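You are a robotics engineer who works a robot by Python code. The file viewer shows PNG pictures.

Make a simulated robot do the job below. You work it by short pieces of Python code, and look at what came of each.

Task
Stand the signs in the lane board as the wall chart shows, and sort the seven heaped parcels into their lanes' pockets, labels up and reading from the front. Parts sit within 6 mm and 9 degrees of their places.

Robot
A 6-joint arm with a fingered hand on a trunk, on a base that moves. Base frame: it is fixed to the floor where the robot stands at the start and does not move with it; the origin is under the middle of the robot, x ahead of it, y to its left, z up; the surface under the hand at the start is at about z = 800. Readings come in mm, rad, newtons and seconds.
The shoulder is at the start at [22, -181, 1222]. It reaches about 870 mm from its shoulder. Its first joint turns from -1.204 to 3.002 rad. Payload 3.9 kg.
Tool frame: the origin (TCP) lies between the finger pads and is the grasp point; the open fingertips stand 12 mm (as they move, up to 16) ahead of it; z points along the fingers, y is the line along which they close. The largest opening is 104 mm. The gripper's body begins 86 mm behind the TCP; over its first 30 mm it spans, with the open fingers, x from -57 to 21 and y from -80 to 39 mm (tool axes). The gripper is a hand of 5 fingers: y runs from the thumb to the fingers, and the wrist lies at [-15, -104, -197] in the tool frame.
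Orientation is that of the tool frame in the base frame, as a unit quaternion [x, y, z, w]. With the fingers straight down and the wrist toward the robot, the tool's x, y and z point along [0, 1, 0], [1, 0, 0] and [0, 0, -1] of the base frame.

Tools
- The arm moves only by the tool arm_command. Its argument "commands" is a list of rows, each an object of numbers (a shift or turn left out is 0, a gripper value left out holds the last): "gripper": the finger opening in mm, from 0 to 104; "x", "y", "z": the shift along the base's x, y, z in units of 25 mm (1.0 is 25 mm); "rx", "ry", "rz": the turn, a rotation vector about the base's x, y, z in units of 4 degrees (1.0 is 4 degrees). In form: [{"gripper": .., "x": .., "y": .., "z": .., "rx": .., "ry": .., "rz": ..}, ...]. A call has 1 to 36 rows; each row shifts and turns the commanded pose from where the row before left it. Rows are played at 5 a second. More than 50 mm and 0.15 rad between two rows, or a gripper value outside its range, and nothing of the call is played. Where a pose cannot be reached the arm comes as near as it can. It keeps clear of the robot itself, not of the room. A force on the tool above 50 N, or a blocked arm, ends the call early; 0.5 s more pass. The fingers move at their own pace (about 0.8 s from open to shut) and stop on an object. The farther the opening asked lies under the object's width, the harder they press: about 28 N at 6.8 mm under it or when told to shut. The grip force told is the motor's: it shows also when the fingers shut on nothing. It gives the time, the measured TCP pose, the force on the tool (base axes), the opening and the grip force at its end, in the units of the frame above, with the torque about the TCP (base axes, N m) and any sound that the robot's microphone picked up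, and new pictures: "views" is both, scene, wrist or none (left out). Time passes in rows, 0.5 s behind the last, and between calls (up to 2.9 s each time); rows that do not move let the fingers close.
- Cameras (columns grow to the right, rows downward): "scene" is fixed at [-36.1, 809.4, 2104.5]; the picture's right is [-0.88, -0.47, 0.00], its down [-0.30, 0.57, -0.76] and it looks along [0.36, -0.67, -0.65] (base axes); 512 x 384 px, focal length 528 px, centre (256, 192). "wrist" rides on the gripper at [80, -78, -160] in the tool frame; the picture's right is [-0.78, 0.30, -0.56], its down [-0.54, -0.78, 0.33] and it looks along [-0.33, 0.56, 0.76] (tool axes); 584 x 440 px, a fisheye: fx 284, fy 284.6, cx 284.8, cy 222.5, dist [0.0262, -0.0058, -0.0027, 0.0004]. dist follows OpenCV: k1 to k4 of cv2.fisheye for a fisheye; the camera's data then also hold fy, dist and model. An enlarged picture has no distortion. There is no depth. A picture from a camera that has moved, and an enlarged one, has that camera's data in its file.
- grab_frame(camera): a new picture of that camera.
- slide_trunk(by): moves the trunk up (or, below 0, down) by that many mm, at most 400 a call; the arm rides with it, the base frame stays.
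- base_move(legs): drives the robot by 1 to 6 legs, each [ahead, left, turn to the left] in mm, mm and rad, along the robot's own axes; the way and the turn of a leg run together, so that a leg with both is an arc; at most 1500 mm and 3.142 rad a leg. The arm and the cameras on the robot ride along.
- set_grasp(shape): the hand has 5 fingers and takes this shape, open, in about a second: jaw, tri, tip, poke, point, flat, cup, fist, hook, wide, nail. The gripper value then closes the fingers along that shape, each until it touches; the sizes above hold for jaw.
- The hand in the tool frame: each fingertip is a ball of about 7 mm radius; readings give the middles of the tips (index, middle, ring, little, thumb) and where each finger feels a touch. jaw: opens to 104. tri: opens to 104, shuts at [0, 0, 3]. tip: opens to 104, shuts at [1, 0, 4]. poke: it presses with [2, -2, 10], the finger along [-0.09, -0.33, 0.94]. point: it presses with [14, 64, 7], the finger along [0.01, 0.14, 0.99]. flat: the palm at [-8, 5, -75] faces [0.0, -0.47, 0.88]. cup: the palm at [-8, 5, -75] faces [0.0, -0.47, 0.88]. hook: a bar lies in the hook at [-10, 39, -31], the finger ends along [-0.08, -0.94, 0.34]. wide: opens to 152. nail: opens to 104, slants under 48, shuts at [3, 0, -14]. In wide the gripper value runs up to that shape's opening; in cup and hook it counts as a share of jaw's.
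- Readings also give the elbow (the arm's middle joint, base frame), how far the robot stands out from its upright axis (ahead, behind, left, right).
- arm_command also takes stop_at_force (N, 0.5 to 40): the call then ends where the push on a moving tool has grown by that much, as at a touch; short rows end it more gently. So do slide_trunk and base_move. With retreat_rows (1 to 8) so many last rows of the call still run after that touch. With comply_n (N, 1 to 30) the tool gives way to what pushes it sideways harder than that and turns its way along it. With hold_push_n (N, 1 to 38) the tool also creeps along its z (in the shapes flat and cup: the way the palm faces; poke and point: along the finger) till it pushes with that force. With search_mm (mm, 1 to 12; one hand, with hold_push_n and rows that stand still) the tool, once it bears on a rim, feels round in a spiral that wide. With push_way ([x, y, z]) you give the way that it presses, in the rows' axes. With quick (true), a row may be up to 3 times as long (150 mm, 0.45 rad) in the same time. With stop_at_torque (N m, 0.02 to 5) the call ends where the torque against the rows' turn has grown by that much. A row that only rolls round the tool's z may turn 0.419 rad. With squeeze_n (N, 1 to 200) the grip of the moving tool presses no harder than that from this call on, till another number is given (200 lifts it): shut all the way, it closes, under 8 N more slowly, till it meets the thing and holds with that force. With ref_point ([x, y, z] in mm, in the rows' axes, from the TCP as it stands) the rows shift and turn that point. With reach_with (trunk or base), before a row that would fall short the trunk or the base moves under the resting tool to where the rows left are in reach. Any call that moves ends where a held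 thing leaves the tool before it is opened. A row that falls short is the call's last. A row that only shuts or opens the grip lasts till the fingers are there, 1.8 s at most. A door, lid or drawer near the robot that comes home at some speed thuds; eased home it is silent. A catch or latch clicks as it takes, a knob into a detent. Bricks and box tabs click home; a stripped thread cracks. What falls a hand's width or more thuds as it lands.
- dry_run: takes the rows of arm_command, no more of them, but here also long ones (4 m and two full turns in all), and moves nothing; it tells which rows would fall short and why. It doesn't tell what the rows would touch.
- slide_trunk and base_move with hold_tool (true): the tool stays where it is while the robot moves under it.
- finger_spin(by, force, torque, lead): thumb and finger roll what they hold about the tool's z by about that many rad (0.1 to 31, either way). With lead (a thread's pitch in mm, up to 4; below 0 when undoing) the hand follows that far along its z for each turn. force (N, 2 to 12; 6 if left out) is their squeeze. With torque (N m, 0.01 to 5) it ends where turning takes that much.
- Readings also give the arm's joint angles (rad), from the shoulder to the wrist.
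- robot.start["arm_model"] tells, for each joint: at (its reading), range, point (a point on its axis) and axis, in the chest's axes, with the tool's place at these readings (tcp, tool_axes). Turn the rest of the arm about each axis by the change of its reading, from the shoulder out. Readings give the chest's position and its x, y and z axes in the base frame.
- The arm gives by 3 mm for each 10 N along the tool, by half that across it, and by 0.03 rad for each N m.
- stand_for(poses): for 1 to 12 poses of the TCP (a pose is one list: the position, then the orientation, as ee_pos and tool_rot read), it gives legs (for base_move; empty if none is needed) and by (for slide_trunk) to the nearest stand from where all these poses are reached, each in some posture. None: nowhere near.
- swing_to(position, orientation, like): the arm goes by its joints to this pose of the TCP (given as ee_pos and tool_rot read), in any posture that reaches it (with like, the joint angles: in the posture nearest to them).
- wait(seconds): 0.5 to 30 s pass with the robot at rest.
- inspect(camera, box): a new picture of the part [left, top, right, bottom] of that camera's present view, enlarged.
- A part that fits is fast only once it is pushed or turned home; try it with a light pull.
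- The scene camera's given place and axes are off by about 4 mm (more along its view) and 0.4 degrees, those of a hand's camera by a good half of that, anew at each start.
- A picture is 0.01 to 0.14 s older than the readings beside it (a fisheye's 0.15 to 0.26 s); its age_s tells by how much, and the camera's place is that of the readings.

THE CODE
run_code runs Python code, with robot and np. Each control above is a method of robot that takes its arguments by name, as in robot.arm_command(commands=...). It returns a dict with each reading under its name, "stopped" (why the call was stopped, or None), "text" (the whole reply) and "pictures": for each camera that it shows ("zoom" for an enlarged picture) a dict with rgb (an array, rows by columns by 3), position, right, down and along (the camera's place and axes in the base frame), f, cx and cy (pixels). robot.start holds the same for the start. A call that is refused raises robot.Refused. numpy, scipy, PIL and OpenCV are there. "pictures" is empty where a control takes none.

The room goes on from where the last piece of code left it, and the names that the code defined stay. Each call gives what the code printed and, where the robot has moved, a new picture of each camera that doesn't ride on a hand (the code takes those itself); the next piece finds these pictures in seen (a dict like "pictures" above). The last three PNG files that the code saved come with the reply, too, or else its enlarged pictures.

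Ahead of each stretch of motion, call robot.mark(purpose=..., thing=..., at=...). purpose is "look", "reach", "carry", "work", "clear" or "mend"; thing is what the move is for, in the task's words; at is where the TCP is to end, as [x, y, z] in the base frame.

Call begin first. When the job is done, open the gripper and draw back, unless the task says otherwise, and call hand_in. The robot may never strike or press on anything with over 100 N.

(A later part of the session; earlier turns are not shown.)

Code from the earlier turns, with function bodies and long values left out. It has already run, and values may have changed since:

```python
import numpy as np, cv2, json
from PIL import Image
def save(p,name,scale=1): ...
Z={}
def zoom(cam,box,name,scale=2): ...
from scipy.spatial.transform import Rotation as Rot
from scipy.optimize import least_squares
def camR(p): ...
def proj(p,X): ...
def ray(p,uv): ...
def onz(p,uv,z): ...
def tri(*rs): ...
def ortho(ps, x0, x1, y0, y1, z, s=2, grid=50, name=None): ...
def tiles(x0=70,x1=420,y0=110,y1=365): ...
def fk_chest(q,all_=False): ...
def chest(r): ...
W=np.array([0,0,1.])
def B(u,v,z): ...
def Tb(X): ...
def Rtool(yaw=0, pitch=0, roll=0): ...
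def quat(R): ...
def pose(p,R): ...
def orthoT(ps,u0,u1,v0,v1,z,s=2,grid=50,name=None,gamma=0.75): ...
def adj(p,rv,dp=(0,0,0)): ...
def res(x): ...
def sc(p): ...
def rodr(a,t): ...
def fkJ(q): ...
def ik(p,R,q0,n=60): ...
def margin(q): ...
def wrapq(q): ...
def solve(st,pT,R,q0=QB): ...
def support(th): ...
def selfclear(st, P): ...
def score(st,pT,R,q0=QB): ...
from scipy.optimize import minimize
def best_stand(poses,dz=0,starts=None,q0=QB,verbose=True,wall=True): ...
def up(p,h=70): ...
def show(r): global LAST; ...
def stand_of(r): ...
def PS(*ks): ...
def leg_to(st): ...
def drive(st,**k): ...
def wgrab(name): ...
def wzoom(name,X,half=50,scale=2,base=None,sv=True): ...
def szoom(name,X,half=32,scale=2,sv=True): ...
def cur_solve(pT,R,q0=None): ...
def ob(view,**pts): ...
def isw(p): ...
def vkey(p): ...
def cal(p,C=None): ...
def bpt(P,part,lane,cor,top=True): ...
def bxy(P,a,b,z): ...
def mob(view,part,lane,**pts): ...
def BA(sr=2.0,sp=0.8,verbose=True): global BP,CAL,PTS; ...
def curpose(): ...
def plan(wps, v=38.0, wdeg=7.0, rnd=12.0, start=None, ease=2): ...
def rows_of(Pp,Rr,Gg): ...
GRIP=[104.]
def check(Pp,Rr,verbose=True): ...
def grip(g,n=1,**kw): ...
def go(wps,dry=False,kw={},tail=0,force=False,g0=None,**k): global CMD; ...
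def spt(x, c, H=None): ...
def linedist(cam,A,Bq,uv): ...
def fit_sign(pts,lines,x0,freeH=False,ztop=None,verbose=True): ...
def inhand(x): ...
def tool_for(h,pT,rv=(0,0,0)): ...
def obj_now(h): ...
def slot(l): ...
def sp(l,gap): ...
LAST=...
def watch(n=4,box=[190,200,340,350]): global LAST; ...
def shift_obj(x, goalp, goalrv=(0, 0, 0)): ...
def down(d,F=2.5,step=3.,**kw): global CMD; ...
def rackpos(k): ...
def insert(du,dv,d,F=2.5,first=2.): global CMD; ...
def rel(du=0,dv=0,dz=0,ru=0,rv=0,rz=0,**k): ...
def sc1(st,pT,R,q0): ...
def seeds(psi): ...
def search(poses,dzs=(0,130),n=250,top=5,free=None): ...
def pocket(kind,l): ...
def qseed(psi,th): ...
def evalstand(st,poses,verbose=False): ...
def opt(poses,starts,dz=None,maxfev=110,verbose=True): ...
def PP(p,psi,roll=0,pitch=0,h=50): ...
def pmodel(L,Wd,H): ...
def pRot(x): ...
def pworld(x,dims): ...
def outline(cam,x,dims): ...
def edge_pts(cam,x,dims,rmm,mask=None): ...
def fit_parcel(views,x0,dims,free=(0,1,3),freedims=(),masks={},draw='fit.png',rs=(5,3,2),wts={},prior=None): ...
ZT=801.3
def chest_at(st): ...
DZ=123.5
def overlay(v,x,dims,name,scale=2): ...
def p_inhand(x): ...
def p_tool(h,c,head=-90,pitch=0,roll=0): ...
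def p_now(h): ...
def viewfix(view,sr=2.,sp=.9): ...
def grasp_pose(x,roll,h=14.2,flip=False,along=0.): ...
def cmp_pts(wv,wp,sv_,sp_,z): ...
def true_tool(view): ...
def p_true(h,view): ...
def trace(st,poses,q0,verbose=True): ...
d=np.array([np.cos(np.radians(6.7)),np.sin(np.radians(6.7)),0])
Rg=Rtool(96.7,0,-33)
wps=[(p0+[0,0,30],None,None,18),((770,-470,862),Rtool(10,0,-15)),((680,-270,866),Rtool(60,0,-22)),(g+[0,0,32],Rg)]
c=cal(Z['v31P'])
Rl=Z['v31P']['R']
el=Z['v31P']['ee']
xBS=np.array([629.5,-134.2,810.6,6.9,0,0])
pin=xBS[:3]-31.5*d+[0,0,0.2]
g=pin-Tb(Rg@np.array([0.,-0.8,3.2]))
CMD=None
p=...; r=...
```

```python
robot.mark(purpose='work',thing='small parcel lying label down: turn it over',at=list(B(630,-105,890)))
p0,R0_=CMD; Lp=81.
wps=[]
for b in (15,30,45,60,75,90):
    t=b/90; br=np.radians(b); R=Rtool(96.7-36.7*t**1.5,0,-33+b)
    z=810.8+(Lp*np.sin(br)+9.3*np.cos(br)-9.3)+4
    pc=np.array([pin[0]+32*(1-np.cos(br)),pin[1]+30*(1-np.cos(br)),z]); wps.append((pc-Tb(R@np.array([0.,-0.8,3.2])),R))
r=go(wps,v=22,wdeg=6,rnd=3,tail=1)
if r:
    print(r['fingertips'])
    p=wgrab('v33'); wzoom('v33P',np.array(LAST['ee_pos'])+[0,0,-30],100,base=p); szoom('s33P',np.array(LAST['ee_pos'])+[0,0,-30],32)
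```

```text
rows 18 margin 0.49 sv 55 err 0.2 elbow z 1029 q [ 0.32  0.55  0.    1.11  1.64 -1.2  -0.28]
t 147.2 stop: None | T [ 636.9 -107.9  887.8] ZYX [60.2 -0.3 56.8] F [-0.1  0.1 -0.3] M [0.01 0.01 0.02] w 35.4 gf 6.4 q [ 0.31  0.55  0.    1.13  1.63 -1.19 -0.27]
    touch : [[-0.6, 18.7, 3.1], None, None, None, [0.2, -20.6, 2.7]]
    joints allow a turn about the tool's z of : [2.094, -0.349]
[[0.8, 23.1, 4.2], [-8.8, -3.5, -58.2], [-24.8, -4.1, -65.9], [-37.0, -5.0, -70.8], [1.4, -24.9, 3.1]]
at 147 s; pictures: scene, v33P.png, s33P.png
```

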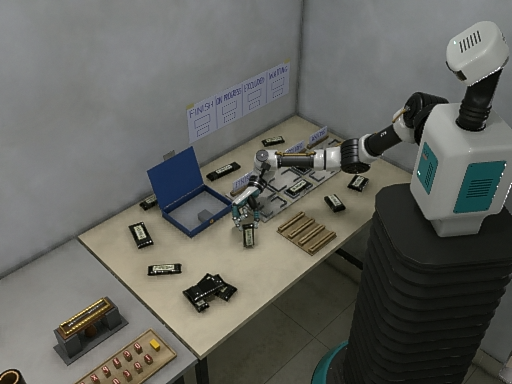

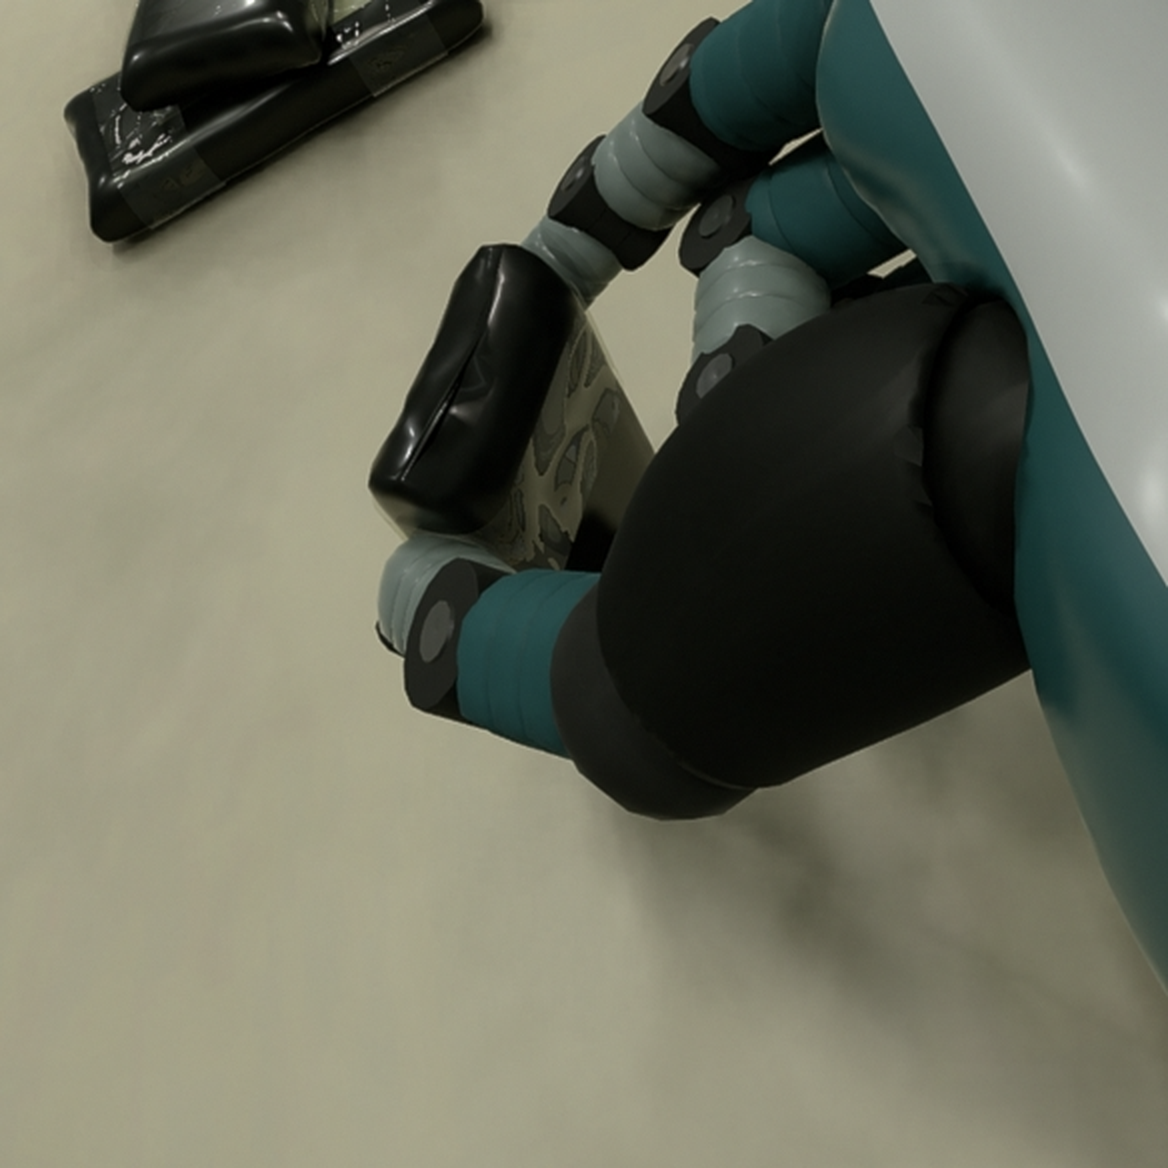

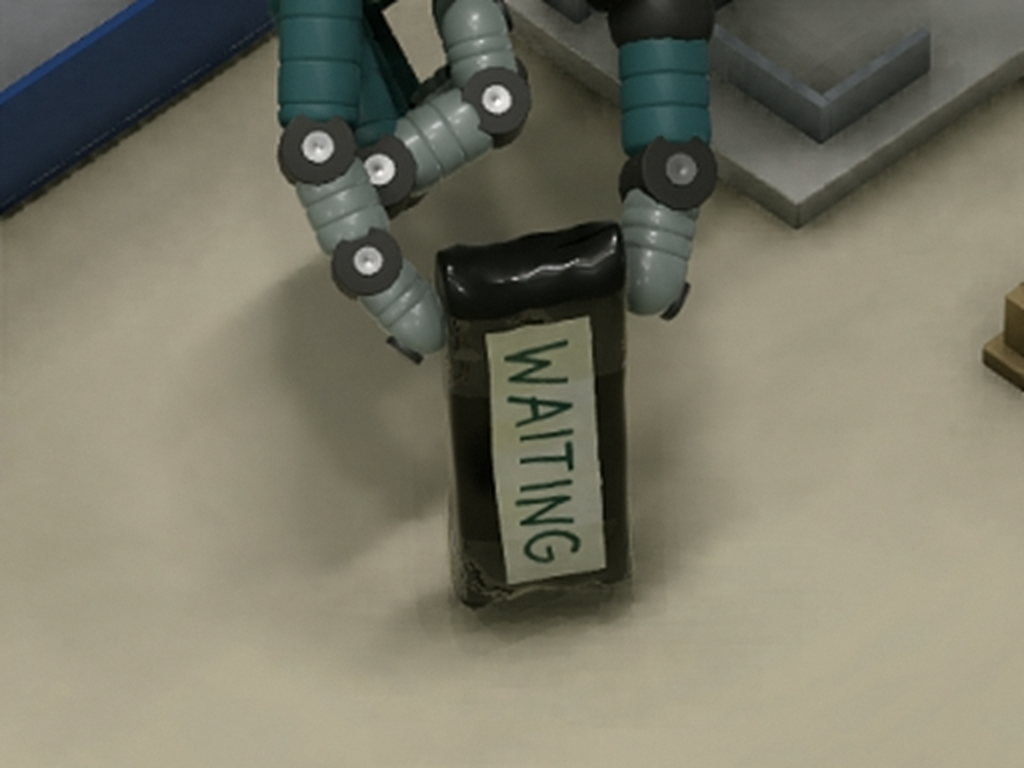

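```python
def pinch_pose(beta,off,dz=0.,psi_=None):
    # parcel pose from the pinch point; beta: 0 = flat toward tool -x (start), 90 = hanging, 180 = flat toward +x
    p,R=curpose(); pc=p+Tb(R@np.array([0.5,-1.,3.5])); y=Tb(R[:,1]); xh=np.cross([0,0,-1.],y); xh=-xh/np.linalg.norm(xh)
    xh=np.cross(y,[0,0,-1.]); xh/=np.linalg.norm(xh); b=np.radians(beta); a=-xh*np.cos(b)-W*np.sin(b); n=np.cross(a,y)
    Ro=np.array([a,y,n]).T; return np.r_[pc+a*off+n*dz,Rot.from_matrix(Ro).as_euler('ZYX',degrees=True)]
import warnings; warnings.filterwarnings('ignore')
def fit_pinch(views,b0,off,dims):
    y=np.array([b0,off,0,0,0.]); cams={v:cal(Z[v]) for v in views}
    def mk(y): x=pinch_pose(y[0],y[1],y[2]); x[:2]+=y[3:5]; return x
    for rmm in (7,4,2.5):
        E={v:edge_pts(cams[v],mk(y),dims,rmm) for v in views}
        def f(y):
            r=[]
            for v in views:
                P,s_=E[v]
                if len(P): eq=outline(cams[v],mk(y),dims)[1]; r+=list((P@eq[:,:2].T+eq[:,2]).max(1)/s_)
            return np.r_[r,y[2]/1.,y[3:5]/0.7,(y[1]-off)/2]
        y=least_squares(f,y,loss='cauchy',f_scale=.8).x
    print('beta,off,dz,du,dv',y.round(1),{v:len(E[v][0]) for v in views}); x=mk(y); print('lowest',pworld(x,dims)[:,2].min().round(1))
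    ims=[]
    for v in views:
        im=np.ascontiguousarray((255*(np.asarray(cams[v]['rgb'])/255.)**.7).astype(np.uint8)); V,_=outline(cams[v],x,dims); cv2.polylines(im,[(V*16).astype(np.int32)],True,(255,0,0),1,cv2.LINE_AA,4); ims.append(np.pad(im,((0,584-im.shape[0]),(0,0),(0,0))))
    Image.fromarray(np.hstack(ims)).save('f1.png'); return y,x
y,x=fit_pinch(['s33P','v33P'],90,30,[97,39,18.6])
st=stand_of(LAST); qn=np.array(LAST['joint angles']); res=[]
for ps1 in (-10,0,10,20,30,90,100,110,120):
  for cu in (560,590,620):
   for cv_ in (-150,-120,-90):
    xd=Tb(Rtool(ps1)@np.array([1,0,0.])); c=np.array([cu,cv_,813.5]); e=c-30*xd
    o=trace(st,[(e+85*xd+[0,0,72],Rtool(ps1,0,65)),(e+35*xd+[0,0,45],Rtool(ps1,0,48)),(e,Rtool(ps1,0,30))],qn,False)
    s1=min(o[:,1].min()/.12,(o[:,2].min()-15)/20,(o[:,3].min()-50)/15,1.5-o[:,0].max()/2)
    if s1<0.3: continue
    p2=ps1+180 if ps1<60 else ps1-180
    for ro in (-20,-10,0,10):
        s2=min(sc1(st,c+[0,0,dz],Rtool(p2,0,ro),qseed(p2,st[2]))[0] for dz in (2,32)); res.append((min(s1,s2),s1,s2,ps1,cu,cv_,ro))
res.sort(reverse=True); print(np.round(res[:12],1))
```

```text
beta,off,dz,du,dv [92.8 35.1 -0.1  0.   2.2] {'s33P': 71, 'v33P': 47}
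lowest 802.8
[[   0.7    1.3    0.7   10.   620.  -120.   -20. ]
 [   0.5    0.5    0.7   90.   590.   -90.    10. ]
 [   0.4    1.2    0.4   10.   620.  -150.   -20. ]
 [   0.4    1.4    0.4   90.   560.   -90.     0. ]
 [   0.4    0.4    0.4  100.   560.   -90.   -10. ]
 [   0.3    0.3    1.2    0.   620.  -150.   -20. ]
 [   0.3    0.3    0.5    0.   620.  -150.   -10. ]
 [   0.3    1.2    0.3   90.   590.  -120.     0. ]
 [   0.3    1.3    0.3   10.   590.  -150.   -20. ]
 [   0.2    0.3    0.2    0.   620.  -150.     0. ]
 [   0.2    0.5    0.2   90.   590.   -90.     0. ]
 [   0.1    1.2    0.1   90.   590.  -120.   -10. ]]
at 147 s; pictures: f1.png
```

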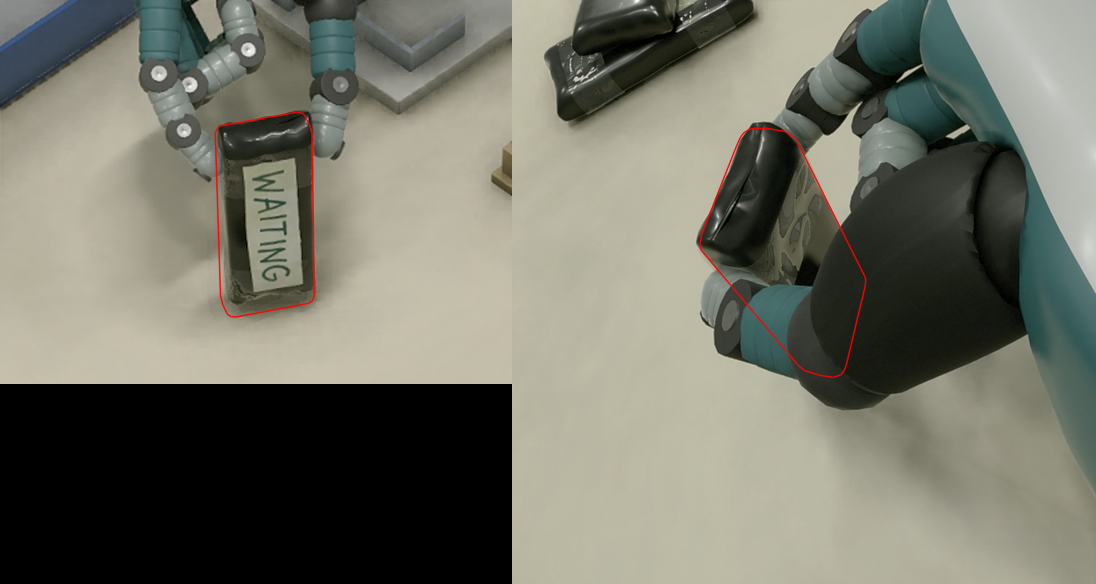

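```python
def layscore(ps1,cu,cv_,ro,verbose=False):
    xd=Tb(Rtool(ps1)@np.array([1,0,0.])); c=np.array([cu,cv_,813.5]); e=c-34*xd
    o=trace(st,[(e+85*xd+[0,0,72],Rtool(ps1,0,68)),(e+35*xd+[0,0,45],Rtool(ps1,0,48)),(e,Rtool(ps1,0,30))],qn,verbose)
    s1=min(o[:,1].min()/.12,(o[:,2].min()-15)/20,(o[:,3].min()-50)/15,2.5-o[:,0].max()/2)
    p2=ps1+180 if ps1<60 else ps1-180
    s2=min(evalstand(st,PP(c+[0,0,2],p2,ro,h=28),verbose)); return min(s1,s2)
for x0 in ([90,580,-95,5],[8,615,-125,-20]):
    x0=np.array(x0,float); r_=minimize(lambda x:-layscore(x[0],x[1],x[2],np.clip(x[3],-20,15)),x0,method='Nelder-Mead',options=dict(initial_simplex=np.vstack([x0,x0+np.diag([8,20,25,6])]),maxfev=120))
    print(r_.x.round(0),-r_.fun); layscore(*r_.x[:3],np.clip(r_.x[3],-20,15),True)
```

```text
[ 89. 567. -82.   5.] 0.8599188677580034
[516. -81. 886.] [ 0.55  0.32  0.    0.76  1.51 -1.68 -0.51] e,m,sv,clr,elbz,wrz,camz [   0.     0.3   32.4  155.4 1097.3  945.6 1019.6]
[566. -82. 858.] [ 0.55  0.33  0.    0.86  1.29 -1.56 -0.64] e,m,sv,clr,elbz,wrz,camz [   0.     0.5   41.5  158.1 1097.5  979.4 1025. ]
[601. -82. 814.] [ 0.51  0.3   0.    0.9   1.08 -1.37 -0.79] e,m,sv,clr,elbz,wrz,camz [   0.1    0.6   48.   146.5 1088.   976.9  992.1]
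    [567. -82. 816.] -90.69060823284244 s 0.9 [ 0.7  -0.2   0.    0.51 -0.5  -1.79  2.74] e 0 sv 39 clr 77 elb [ 361. -205. 1120.]
    [567. -82. 844.] -90.69060823284244 s 0.9 [ 0.65 -0.21  0.    0.69 -0.53 -1.9   2.67] e 0 sv 55 clr 65 elb [ 352. -213. 1109.]
[   7.  616. -113.  -24.] 0.9541620412686446
[610. -63. 886.] [-0.12  0.13  0.    1.62  0.49 -0.25  0.96] e,m,sv,clr,elbz,wrz,camz [   0.     0.5   34.1   64.3 1018.8  945.5 1019.6]
[ 616. -112.  858.] [-0.17  0.17  0.    1.69  0.11 -0.51  1.14] e,m,sv,clr,elbz,wrz,camz [   0.     0.6   62.5   76.4 1021.5  979.3 1025. ]
[ 621. -147.  814.] [-0.15  0.14  0.    1.62 -0.1  -0.7   1.1 ] e,m,sv,clr,elbz,wrz,camz [   0.     0.5   72.8   68.  1019.6  976.8  992.1]
    [ 616. -113.  816.] 187.2926777188035 s 1.0 [ 0.66  0.26  0.    0.74  0.82 -1.8  -2.63] e 0 sv 34 clr 155 elb [ 473. -304. 1115.]
    [ 616. -113.  844.] 187.2926777188035 s 1.0 [ 0.61  0.27  0.    0.93  0.88 -1.89 -2.52] e 0 sv 50 clr 151 elb [ 469. -320. 1104.]
at 147 s; pictures: none, as the robot has not moved
```

```python
def lay_height(al,off,dims):
    m=pmodel(*dims); a=np.radians(al); return ZT+np.max((m[:,0]+off)*np.cos(a)+m[:,2]*np.sin(a))
def lay_wps(ps1,e,als,rolls,off,dims,extra=None):
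    xd=Tb(Rtool(ps1)@np.array([1,0,0.])); Lp=off+dims[0]/2; out=[]
    for i,(al,ro) in enumerate(zip(als,rolls)):
        a=np.radians(al); s=Lp*(1-np.sin(a))+9.3*np.cos(a)+12*max(0,1-al/60); R=Rtool(ps1,0,ro)
        pc=np.array([e[0],e[1],0])+s*xd; pc[2]=lay_height(al,off,dims)+(extra[i] if extra else 0); out.append((pc-Tb(R@np.array([0.5,-1,3.5])),R))
    return out
dS=[99,39,18.6]; eS=np.array([616,-113,0.])-34*Tb(Rtool(7)@np.array([1,0,0.]))
w1=lay_wps(7,eS,[13],[70],34,dS,[3])
p0,Rn=CMD; mid=((p0+w1[0][0])/2+[0,0,2],Rtool(35,0,62))
r=go([mid]+w1,v=25,wdeg=6,rnd=5)
w2=lay_wps(7,eS,[20,28,36,44,52],[70,68,64,60,55],34,dS); print(np.round([w[0] for w in w2],1))
if r:
    r=go(w2,v=8,wdeg=3,rnd=2,kw=dict(stop_at_force=5,squeeze_n=3.5)); print(r['fingertips'])
    p=wgrab('v34'); wzoom('v34P',np.array(LAST['ee_pos'])+[0,0,-20],100,base=p); szoom('s34P',np.array(LAST['ee_pos'])+[0,0,-20],32)
```

```text
rows 11 margin 0.56 sv 30 err 0.0 elbow z 1042 q [-0.12  0.16  0.    1.61  0.56 -0.21  0.94]
t 150.3 stop: None | T [613.3 -65.9 887.9] ZYX [ 6.7 -0.3 69.9] F [ 0.1 -1.   0.1] M [ 0.01 -0.03  0.01] w 34.9 gf 6.0 q [-0.12  0.15  0.    1.61  0.53 -0.21  0.95]
    touch : [[-0.6, 18.8, 3.0], None, None, None, [-0.7, -20.2, 2.7]]
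    joints allow a turn about the tool's z of : [2.618, 0.0]
[[ 612.8  -78.9  882. ]
 [ 614.4  -91.6  878.3]
 [ 615.8 -103.6  873.3]
 [ 617.2 -114.8  867. ]
 [ 618.5 -124.9  859.4]]
rows 10 margin 0.56 sv 29 err 0.1 elbow z 9999 q [-0.21  0.23  0.    1.66  0.23 -0.36  1.17]
t 153.4 stop: None | T [ 621.5 -123.4  859.6] ZYX [ 7.1 -0.1 55. ] F [-0.4  1.2 -0.3] M [0.02 0.01 0.02] w 35.8 gf 3.7 q [-0.21  0.23  0.    1.67  0.23 -0.36  1.16]
    touch : [[0.4, 18.1, 3.7], None, None, None, [-0.5, -19.8, 3.4]]
    joints allow a turn about the tool's z of : [2.443, -0.175]
[[0.8, 23.1, 4.2], [-9.0, -4.6, -54.7], [-25.3, -5.6, -62.4], [-36.8, -5.8, -68.1], [0.1, -24.9, 3.3]]
at 153 s; pictures: scene, v34P.png, s34P.png
```

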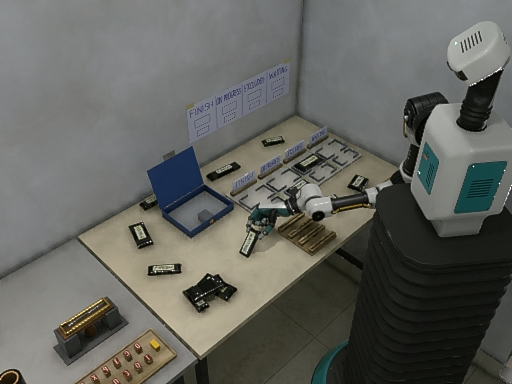

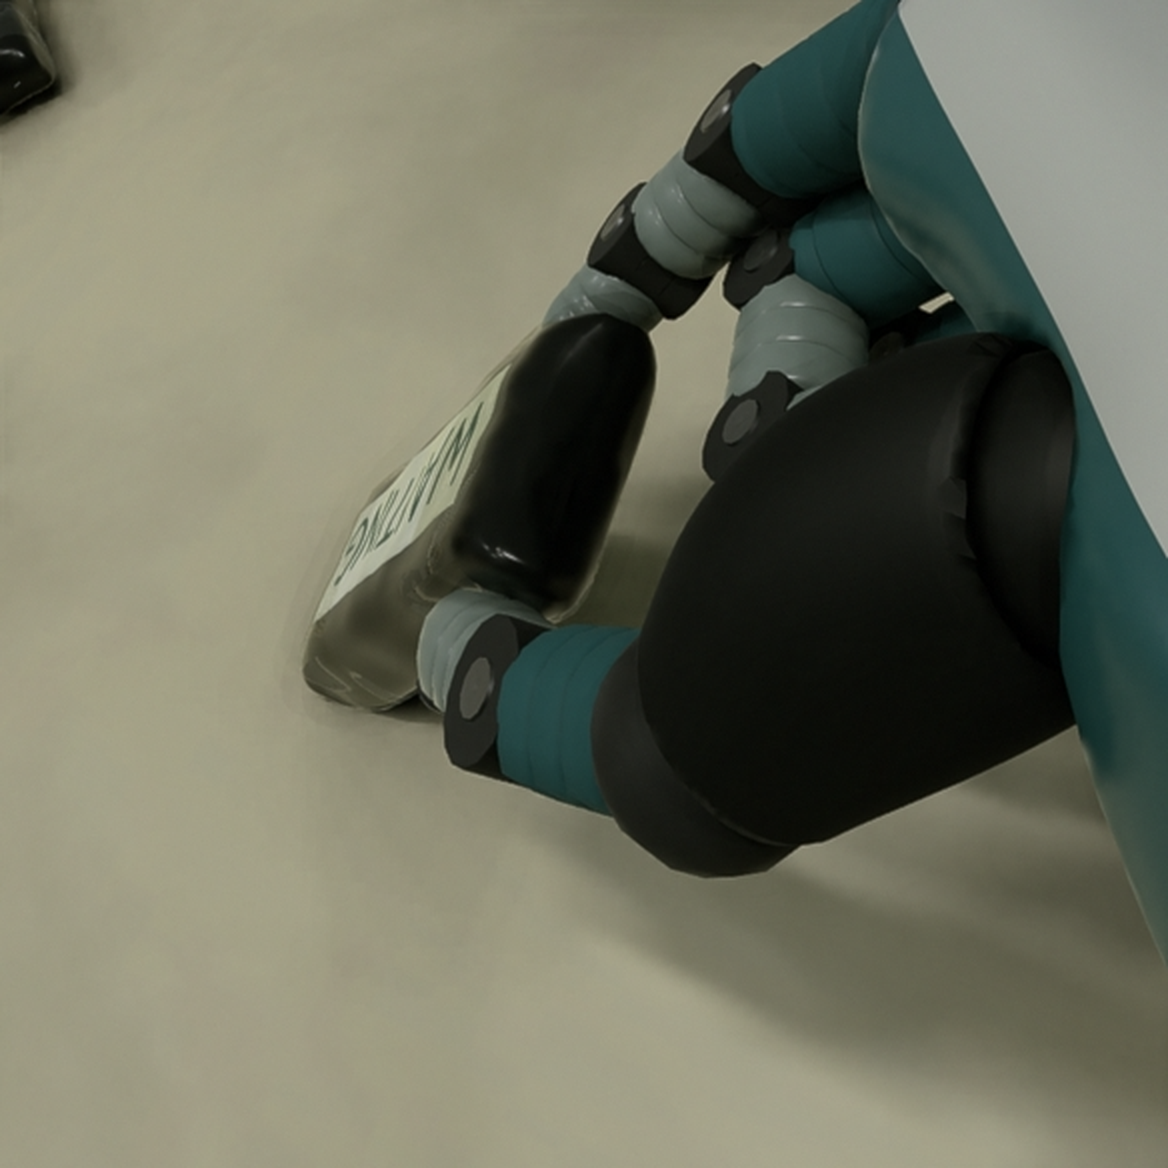

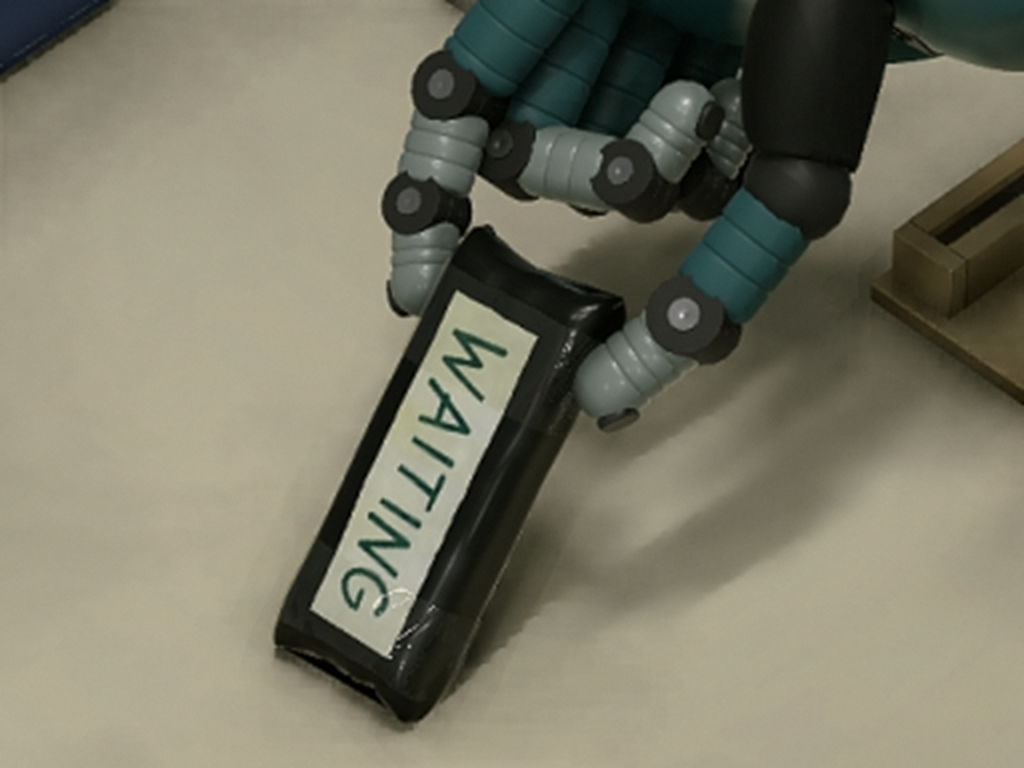

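```python
w3=lay_wps(7,eS,[62,72,82,90],[48,40,32,26],34,dS,[0,0,0,0.3])
r=go(w3,v=8,wdeg=4,rnd=2,kw=dict(stop_at_force=3))
szoom('s35P',B(616,-113,815),30)
```

```text
rows 9 margin 0.53 sv 48 err 0.1 elbow z 9999 q [-0.11  0.13  0.    1.62 -0.15 -0.77  1.09]
t 156.2 stop: None | T [ 624.  -145.5  815.9] ZYX [ 7.2 -0.5 25.8] F [ 0.4 -1.1  0.1] M [ 0.01 -0.02  0.02] w 35.7 gf 3.3 q [-0.11  0.13  0.    1.62 -0.16 -0.78  1.08]
    touch : [[-0.1, 18.0, 4.0], None, None, None, [-1.2, -20.3, 3.2]]
    joints allow a turn about the tool's z of : [2.269, -3.491]
at 156 s; pictures: scene, s35P.png
```

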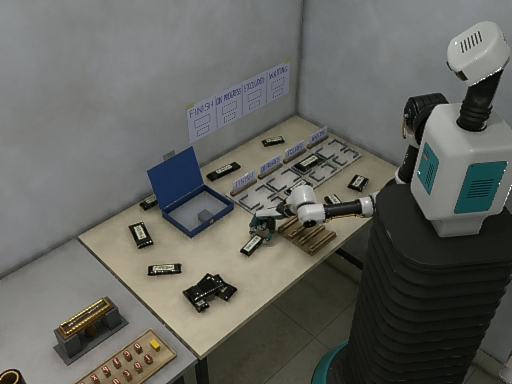

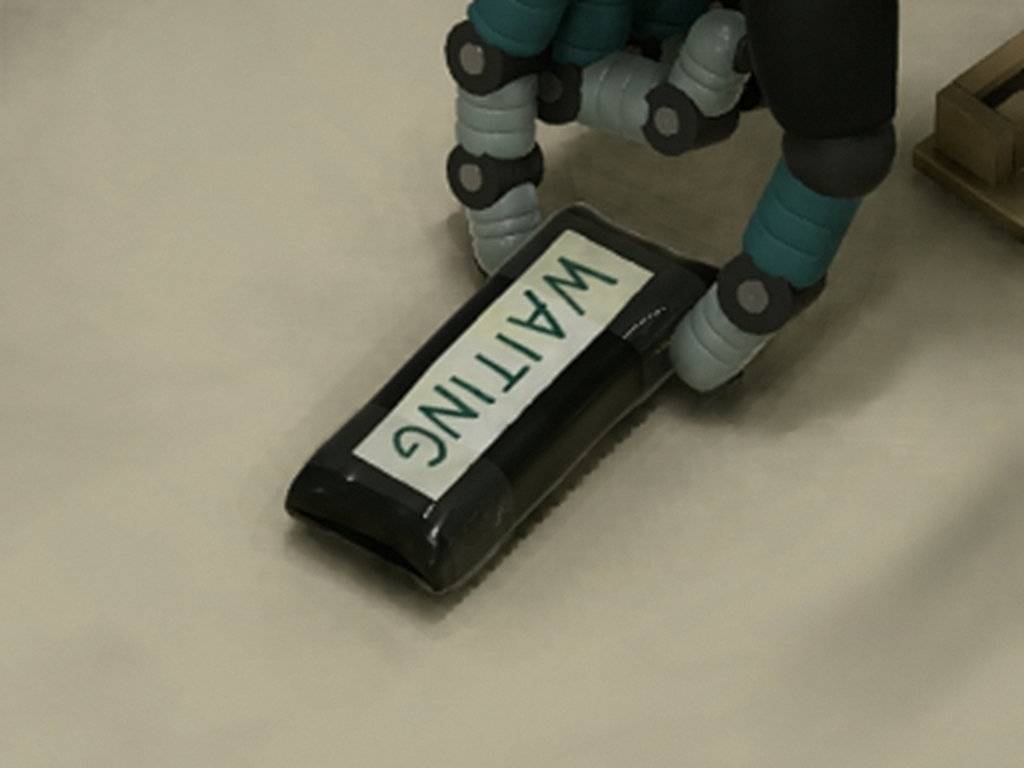

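```python
grip(56,1)
szoom('s36P',B(616,-113,815),30,sv=False)
xW,_=fit_parcel(['s36P'],[617,-113,810.6,97,0,0],[96.3,39.5,18.6],draw='f1.png',rs=(5,3,2),masks={'s36P':lambda p:p[1]<200})
g,Rg,psi=grasp_pose(xW,-20,h=14.8); print(g,psi)
robot.mark(purpose='reach',thing='WAITING small parcel',at=list(B(*g)))
p0,Rn=CMD
wps=[(p0+[0,0,30],Rtool(10,0,18),None,18),((635,-140,850),Rtool(70,0,0)),((625,-122,848),Rtool(130,0,-14)),(g+[0,0,30],Rg)]
r=go(wps,rnd=8,wdeg=8)
if r:
    r=show(robot.set_grasp(shape='tri')); GRIP[0]=104.
    p=wgrab('v37'); wzoom('v37P',B(*xW[:3]),90,base=p); szoom('s37P',B(*xW[:3])+[0,0,10],30)
```

```text
t 157.7 stop: None | T [ 624.1 -145.4  816. ] ZYX [ 7.2 -0.5 25.8] F [-0.4 -0.2 -0.6] M [-0.03 -0.02  0.  ] w 55.4 gf 0.2 q [-0.11  0.13  0.    1.62 -0.16 -0.78  1.08]
    mean force : [0.06, 0.28, -0.56]
    joints allow a turn about the tool's z of : [2.269, -3.491]
[[-0.1, 35.3, 4.5], [-9.1, -4.0, -47.6], [-24.8, -6.2, -55.1], [-36.8, -7.0, -63.0], [-0.9, -36.1, 3.3]]
parcel [ 616.4 -110.8  810.6   99.1    0.     0. ] dims [96.3 39.5 18.6] n {'s36P': 59} mad 0.19
[ 615.56 -111.93  816.1 ] 189.13146147230896
rows 27 margin 0.1 sv 46 err 0.0 elbow z 1030 q [ 0.64  0.27  0.    0.88  0.85 -1.9  -2.56]
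t 164.0 stop: None | T [ 619.4 -111.5  845.5] ZYX [-170.5   -0.3  -20.2] F [-0.1  0.4 -0.6] M [ 0.01 -0.03  0.  ] w 55.2 gf 0.2 q [ 0.65  0.27  0.    0.88  0.85 -1.91 -2.57]
    joints allow a turn about the tool's z of : [5.411, -0.349]
t 164.9 stop: None | T [ 619.5 -111.5  845.6] ZYX [-170.5   -0.3  -20.2] F [ 0.3 -0.1 -0.8] M [0.   0.02 0.02] w 102.0 gf 0.0 q [ 0.65  0.27  0.    0.88  0.85 -1.91 -2.57]
at 165 s; pictures: scene, f1.png, v37P.png, s37P.png
```

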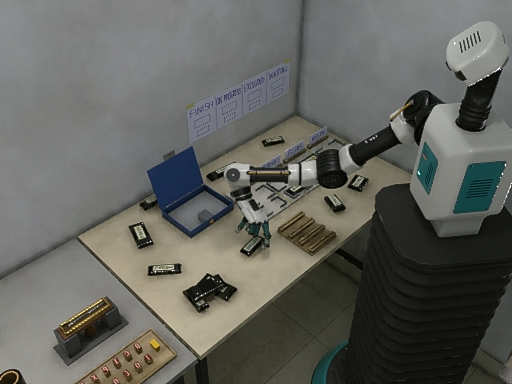

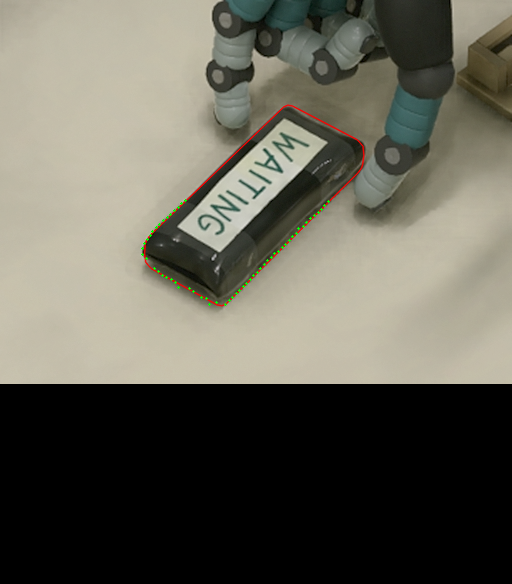

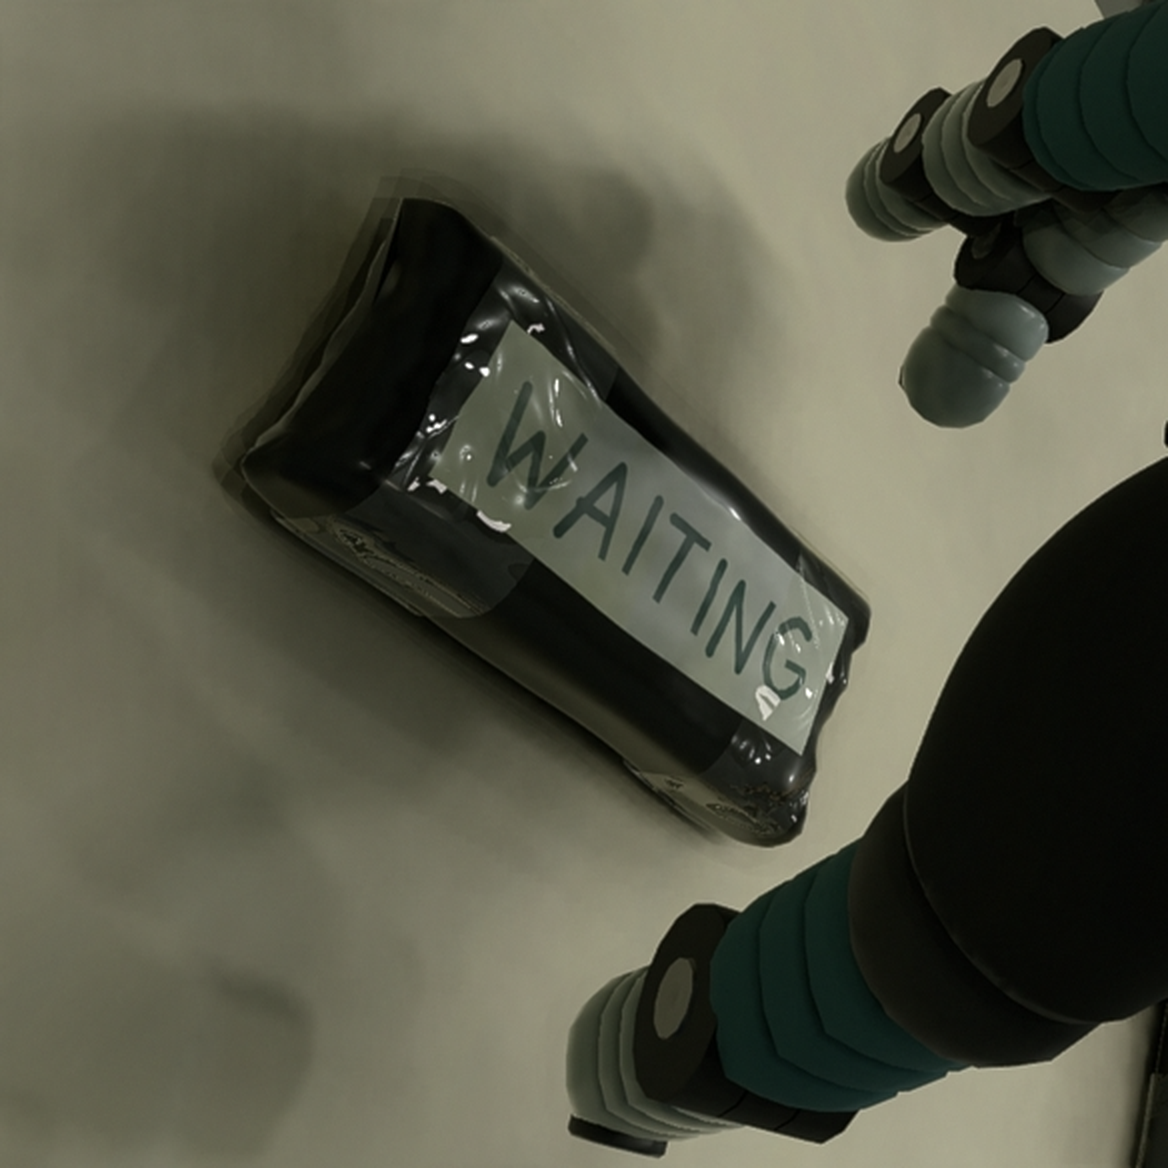

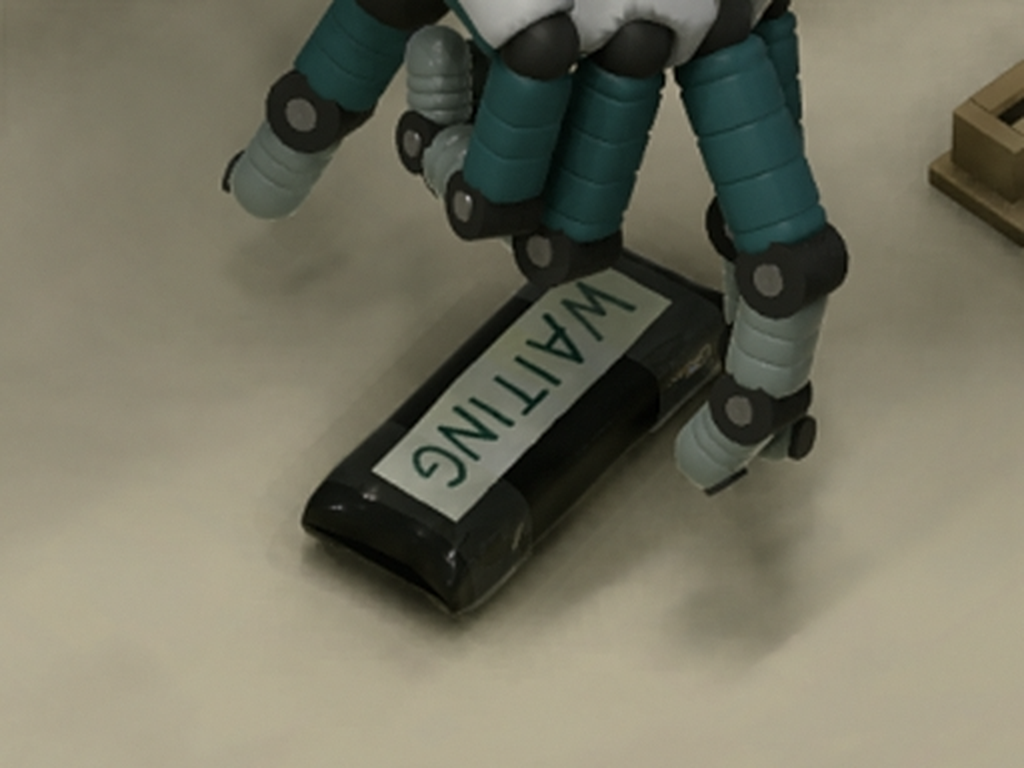

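```python
def label_pose(view,uvs,z=820.2):
    # corners: start-top, start-bottom, end-top, end-bottom
    P=np.array([Tb(onz(cal(Z[view]),np.array(uv)/2,z)) for uv in uvs]); dd=(P[2]+P[3]-P[0]-P[1])/2; c=P.mean(0); h=np.degrees(np.arctan2(dd[1],dd[0])); print(view,'label centre',c.round(1),'heading',round(h,1),'len',np.linalg.norm(dd).round(1)); return c,h
cw,hw=label_pose('v37P',[(511,320),(428,471),(849,618),(802,755)])
cs,hs=label_pose('s37P',[(672,301),(587,254),(455,522),(372,471)])
x,_=fit_parcel(['v37P'],xW,[96.3,39.5,18.6],draw=None,rs=(5,3,2))
print(CMD[0],curpose()[0])
for dz in (DZ,):
    opt(PP(pocket('sm',4)+[0,0,14.8],0,-20,h=40),[(150,-420,35),(120,-380,45)],dz=dz,maxfev=60)
for s_ in [(150,-400,35,DZ),(150,-430,40,DZ),(160,-380,30,DZ),(140,-350,30,DZ)]: print(s_); evalstand(s_,PP(pocket('sm',4)+[0,0,14.8],0,-20,h=40),True)
```

```text
v37P label centre [ 621.5 -113.8  820.2] heading 100.3 len 72.9
s37P label centre [ 617.7 -111.1  820.2] heading 100.3 len 73.7
parcel [ 599.1 -104.7  810.6   69.6    0.     0. ] dims [96.3 39.5 18.6] n {'v37P': 13} mad 0.35
[ 615.56 -111.93  846.1 ] [ 619.48 -111.45  845.6 ]
[ 181. -393.   10.] [3.6 3.6 3.8 7.2]
(150, -400, 35, 123.5)
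    [ 708. -732.  825.] 0 s -0.3 [-0.49  0.82  0.    1.56 -0.02 -0.86  0.99] e 0 sv 73 clr 263 elb [ 337. -785. 1135.]
    [ 708. -732.  865.] 0 s -1.4 [-0.63  1.02  0.    1.71  0.06 -0.91  1.15] e 0 sv 48 clr 309 elb [ 359. -817. 1190.]
(150, -430, 40, 123.5)
    [ 708. -732.  825.] 0 s -1.4 [-0.61  0.87  0.    1.62 -0.05 -0.9   1.17] e 0 sv 68 clr 274 elb [ 362. -817. 1155.]
    [ 708. -732.  865.] 0 s -2.3 [-0.81  1.12  0.    1.76  0.03 -0.93  1.42] e 0 sv 32 clr 330 elb [ 403. -843. 1228.]
(160, -380, 30, 123.5)
    [ 708. -732.  825.] 0 s 0.5 [-0.39  0.76  0.    1.54 -0.01 -0.85  0.82] e 0 sv 77 clr 249 elb [ 320. -759. 1115.]
    [ 708. -732.  865.] 0 s -0.6 [-0.49  0.91  0.    1.68  0.07 -0.92  0.93] e 0 sv 60 clr 284 elb [ 331. -792. 1155.]
(140, -350, 30, 123.5)
    [ 708. -732.  825.] 0 s 1.4 [-0.35  0.81  0.    1.44  0.06 -0.77  0.78] e 0 sv 71 clr 259 elb [ 316. -733. 1123.]
    [ 708. -732.  865.] 0 s 0.3 [-0.47  0.96  0.    1.58  0.14 -0.83  0.9 ] e 0 sv 59 clr 294 elb [ 324. -765. 1165.]
at 165 s; pictures: none, as the robot has not moved
```

```python
import inspect as _i
p=wgrab('w0'); save(p,'w0.png',1)
q=robot.grab_frame(camera='scene')['pictures']['scene']; save(q,'s0.png',2)
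szoom('s1',B(617,-112,810),32)
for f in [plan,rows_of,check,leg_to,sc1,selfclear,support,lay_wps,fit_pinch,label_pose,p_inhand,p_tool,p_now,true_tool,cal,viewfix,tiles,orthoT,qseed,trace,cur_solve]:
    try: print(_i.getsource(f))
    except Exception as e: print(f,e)
```

```text
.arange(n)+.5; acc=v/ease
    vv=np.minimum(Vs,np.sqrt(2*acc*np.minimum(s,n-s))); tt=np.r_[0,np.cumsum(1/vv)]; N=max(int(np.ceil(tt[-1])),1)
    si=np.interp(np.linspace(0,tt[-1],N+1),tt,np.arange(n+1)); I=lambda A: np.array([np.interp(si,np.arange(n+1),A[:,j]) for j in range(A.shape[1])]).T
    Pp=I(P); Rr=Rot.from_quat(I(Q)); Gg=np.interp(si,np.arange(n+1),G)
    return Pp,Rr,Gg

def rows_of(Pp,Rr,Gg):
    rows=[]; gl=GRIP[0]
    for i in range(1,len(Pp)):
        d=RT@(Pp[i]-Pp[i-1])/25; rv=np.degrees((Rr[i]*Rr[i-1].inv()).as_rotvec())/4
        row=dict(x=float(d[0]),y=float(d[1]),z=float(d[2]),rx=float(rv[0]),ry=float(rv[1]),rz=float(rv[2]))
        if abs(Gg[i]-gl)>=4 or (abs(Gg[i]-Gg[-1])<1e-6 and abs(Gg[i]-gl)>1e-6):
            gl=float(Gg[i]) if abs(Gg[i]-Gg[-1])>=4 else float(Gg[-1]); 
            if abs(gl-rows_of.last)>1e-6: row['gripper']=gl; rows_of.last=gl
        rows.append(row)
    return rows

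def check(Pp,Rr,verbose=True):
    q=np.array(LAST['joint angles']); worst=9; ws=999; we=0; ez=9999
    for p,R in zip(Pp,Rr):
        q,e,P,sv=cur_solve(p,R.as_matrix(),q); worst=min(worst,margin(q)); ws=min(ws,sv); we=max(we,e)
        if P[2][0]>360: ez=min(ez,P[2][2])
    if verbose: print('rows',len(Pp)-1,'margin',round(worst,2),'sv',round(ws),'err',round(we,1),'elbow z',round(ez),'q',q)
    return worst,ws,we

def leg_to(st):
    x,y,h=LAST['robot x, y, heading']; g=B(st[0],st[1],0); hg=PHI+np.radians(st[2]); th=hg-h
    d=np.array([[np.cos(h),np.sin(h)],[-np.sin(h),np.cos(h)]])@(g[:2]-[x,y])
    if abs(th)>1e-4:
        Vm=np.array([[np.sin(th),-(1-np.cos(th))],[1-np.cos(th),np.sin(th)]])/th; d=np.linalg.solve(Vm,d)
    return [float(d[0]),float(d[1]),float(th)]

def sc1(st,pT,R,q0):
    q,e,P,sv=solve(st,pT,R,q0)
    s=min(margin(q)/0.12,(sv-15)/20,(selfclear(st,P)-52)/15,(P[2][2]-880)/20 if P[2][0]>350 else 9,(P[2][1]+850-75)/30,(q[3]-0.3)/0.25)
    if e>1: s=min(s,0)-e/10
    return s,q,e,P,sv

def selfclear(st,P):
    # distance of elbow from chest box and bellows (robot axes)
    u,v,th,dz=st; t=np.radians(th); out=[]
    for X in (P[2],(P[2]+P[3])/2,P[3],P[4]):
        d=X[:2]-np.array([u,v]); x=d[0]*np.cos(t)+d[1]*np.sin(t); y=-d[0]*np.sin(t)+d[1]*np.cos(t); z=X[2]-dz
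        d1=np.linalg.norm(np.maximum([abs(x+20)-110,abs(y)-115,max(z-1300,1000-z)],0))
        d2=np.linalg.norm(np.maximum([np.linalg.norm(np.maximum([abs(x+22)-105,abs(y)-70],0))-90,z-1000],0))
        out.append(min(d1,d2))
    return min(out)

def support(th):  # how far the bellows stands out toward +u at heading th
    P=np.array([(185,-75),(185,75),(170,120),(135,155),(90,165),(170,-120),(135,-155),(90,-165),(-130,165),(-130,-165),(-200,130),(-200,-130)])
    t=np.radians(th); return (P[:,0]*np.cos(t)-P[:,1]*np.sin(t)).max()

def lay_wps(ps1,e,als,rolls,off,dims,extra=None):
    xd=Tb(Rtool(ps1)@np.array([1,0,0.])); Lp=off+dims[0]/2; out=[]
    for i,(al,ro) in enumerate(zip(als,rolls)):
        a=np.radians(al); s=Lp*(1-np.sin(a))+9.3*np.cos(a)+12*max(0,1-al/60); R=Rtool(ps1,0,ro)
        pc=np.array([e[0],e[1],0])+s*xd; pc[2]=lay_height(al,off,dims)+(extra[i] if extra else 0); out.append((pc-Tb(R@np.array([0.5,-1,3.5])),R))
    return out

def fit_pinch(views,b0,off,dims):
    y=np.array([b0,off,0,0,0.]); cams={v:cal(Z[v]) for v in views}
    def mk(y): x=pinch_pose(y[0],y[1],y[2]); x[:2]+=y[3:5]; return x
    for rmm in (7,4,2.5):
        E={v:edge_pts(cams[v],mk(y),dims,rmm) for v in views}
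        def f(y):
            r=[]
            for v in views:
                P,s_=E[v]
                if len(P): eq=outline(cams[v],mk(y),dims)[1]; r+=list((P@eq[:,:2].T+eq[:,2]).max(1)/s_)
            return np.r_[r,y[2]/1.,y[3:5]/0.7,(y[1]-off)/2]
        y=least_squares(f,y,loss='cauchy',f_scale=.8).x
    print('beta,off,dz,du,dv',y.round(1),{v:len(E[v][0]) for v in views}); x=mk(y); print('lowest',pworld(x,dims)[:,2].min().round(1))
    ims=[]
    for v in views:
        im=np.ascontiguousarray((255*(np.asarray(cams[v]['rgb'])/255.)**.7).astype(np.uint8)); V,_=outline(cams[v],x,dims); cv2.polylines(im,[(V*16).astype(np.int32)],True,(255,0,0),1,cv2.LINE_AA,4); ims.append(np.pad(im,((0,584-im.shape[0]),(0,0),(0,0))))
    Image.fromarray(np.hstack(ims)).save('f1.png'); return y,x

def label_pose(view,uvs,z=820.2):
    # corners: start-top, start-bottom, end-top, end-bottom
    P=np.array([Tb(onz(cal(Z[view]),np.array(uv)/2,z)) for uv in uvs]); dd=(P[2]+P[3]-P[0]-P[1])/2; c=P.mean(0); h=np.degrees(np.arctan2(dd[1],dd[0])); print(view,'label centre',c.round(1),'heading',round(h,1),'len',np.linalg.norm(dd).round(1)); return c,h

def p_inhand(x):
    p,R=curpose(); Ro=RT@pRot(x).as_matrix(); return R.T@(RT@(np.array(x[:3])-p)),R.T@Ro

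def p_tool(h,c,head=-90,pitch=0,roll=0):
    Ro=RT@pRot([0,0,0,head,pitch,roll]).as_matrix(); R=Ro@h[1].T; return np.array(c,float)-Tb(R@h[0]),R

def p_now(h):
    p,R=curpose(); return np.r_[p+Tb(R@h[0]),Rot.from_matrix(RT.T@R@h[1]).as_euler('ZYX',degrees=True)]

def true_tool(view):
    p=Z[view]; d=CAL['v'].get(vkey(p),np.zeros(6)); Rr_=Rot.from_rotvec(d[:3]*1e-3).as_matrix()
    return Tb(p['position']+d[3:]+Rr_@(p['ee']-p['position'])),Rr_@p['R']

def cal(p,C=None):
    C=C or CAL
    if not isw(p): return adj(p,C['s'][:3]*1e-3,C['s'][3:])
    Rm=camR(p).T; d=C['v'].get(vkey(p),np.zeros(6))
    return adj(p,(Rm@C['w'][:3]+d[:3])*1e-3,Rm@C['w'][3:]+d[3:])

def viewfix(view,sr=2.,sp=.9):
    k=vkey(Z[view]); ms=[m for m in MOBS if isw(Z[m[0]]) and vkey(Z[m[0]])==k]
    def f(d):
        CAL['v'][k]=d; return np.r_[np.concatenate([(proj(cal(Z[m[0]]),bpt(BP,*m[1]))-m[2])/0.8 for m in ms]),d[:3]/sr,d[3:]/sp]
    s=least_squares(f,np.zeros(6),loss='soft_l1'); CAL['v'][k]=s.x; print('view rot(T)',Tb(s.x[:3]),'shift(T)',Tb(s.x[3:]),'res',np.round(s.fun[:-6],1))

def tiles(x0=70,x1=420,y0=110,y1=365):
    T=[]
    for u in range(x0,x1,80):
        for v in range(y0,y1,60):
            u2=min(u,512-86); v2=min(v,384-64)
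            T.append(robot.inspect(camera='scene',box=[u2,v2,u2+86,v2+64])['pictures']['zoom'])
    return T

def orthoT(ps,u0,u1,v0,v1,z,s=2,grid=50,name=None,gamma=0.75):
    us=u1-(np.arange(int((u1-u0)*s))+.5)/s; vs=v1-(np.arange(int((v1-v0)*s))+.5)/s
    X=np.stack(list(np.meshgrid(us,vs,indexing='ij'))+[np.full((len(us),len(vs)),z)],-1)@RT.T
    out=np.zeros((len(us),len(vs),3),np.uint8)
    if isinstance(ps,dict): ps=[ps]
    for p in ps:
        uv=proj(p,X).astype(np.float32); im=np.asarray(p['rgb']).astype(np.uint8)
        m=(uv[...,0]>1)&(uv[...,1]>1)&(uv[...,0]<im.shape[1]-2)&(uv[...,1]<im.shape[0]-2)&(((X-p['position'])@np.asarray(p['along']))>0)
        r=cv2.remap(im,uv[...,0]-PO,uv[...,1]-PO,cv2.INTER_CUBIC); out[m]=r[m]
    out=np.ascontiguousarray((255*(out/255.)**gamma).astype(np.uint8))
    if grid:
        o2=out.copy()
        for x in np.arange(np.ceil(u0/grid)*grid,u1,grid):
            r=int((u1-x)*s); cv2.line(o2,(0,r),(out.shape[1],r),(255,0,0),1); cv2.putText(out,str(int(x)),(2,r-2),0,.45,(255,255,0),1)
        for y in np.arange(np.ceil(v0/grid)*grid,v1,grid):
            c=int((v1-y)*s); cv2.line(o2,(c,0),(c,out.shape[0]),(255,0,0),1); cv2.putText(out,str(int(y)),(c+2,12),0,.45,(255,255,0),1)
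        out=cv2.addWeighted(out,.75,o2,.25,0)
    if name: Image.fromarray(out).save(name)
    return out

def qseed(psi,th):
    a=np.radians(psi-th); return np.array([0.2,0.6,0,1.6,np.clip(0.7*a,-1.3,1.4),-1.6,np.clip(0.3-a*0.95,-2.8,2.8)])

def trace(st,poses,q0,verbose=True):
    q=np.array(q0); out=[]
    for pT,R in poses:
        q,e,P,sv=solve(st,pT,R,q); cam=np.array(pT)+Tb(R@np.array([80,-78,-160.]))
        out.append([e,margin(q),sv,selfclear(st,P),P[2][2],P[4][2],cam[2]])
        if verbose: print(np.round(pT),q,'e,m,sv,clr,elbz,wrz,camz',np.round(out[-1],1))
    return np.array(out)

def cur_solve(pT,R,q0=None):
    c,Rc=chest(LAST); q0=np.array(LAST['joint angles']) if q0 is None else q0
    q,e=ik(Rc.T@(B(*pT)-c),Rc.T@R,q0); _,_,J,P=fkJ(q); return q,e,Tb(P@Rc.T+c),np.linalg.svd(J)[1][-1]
at 165 s; pictures: w0.png, s0.png, s1.png
```

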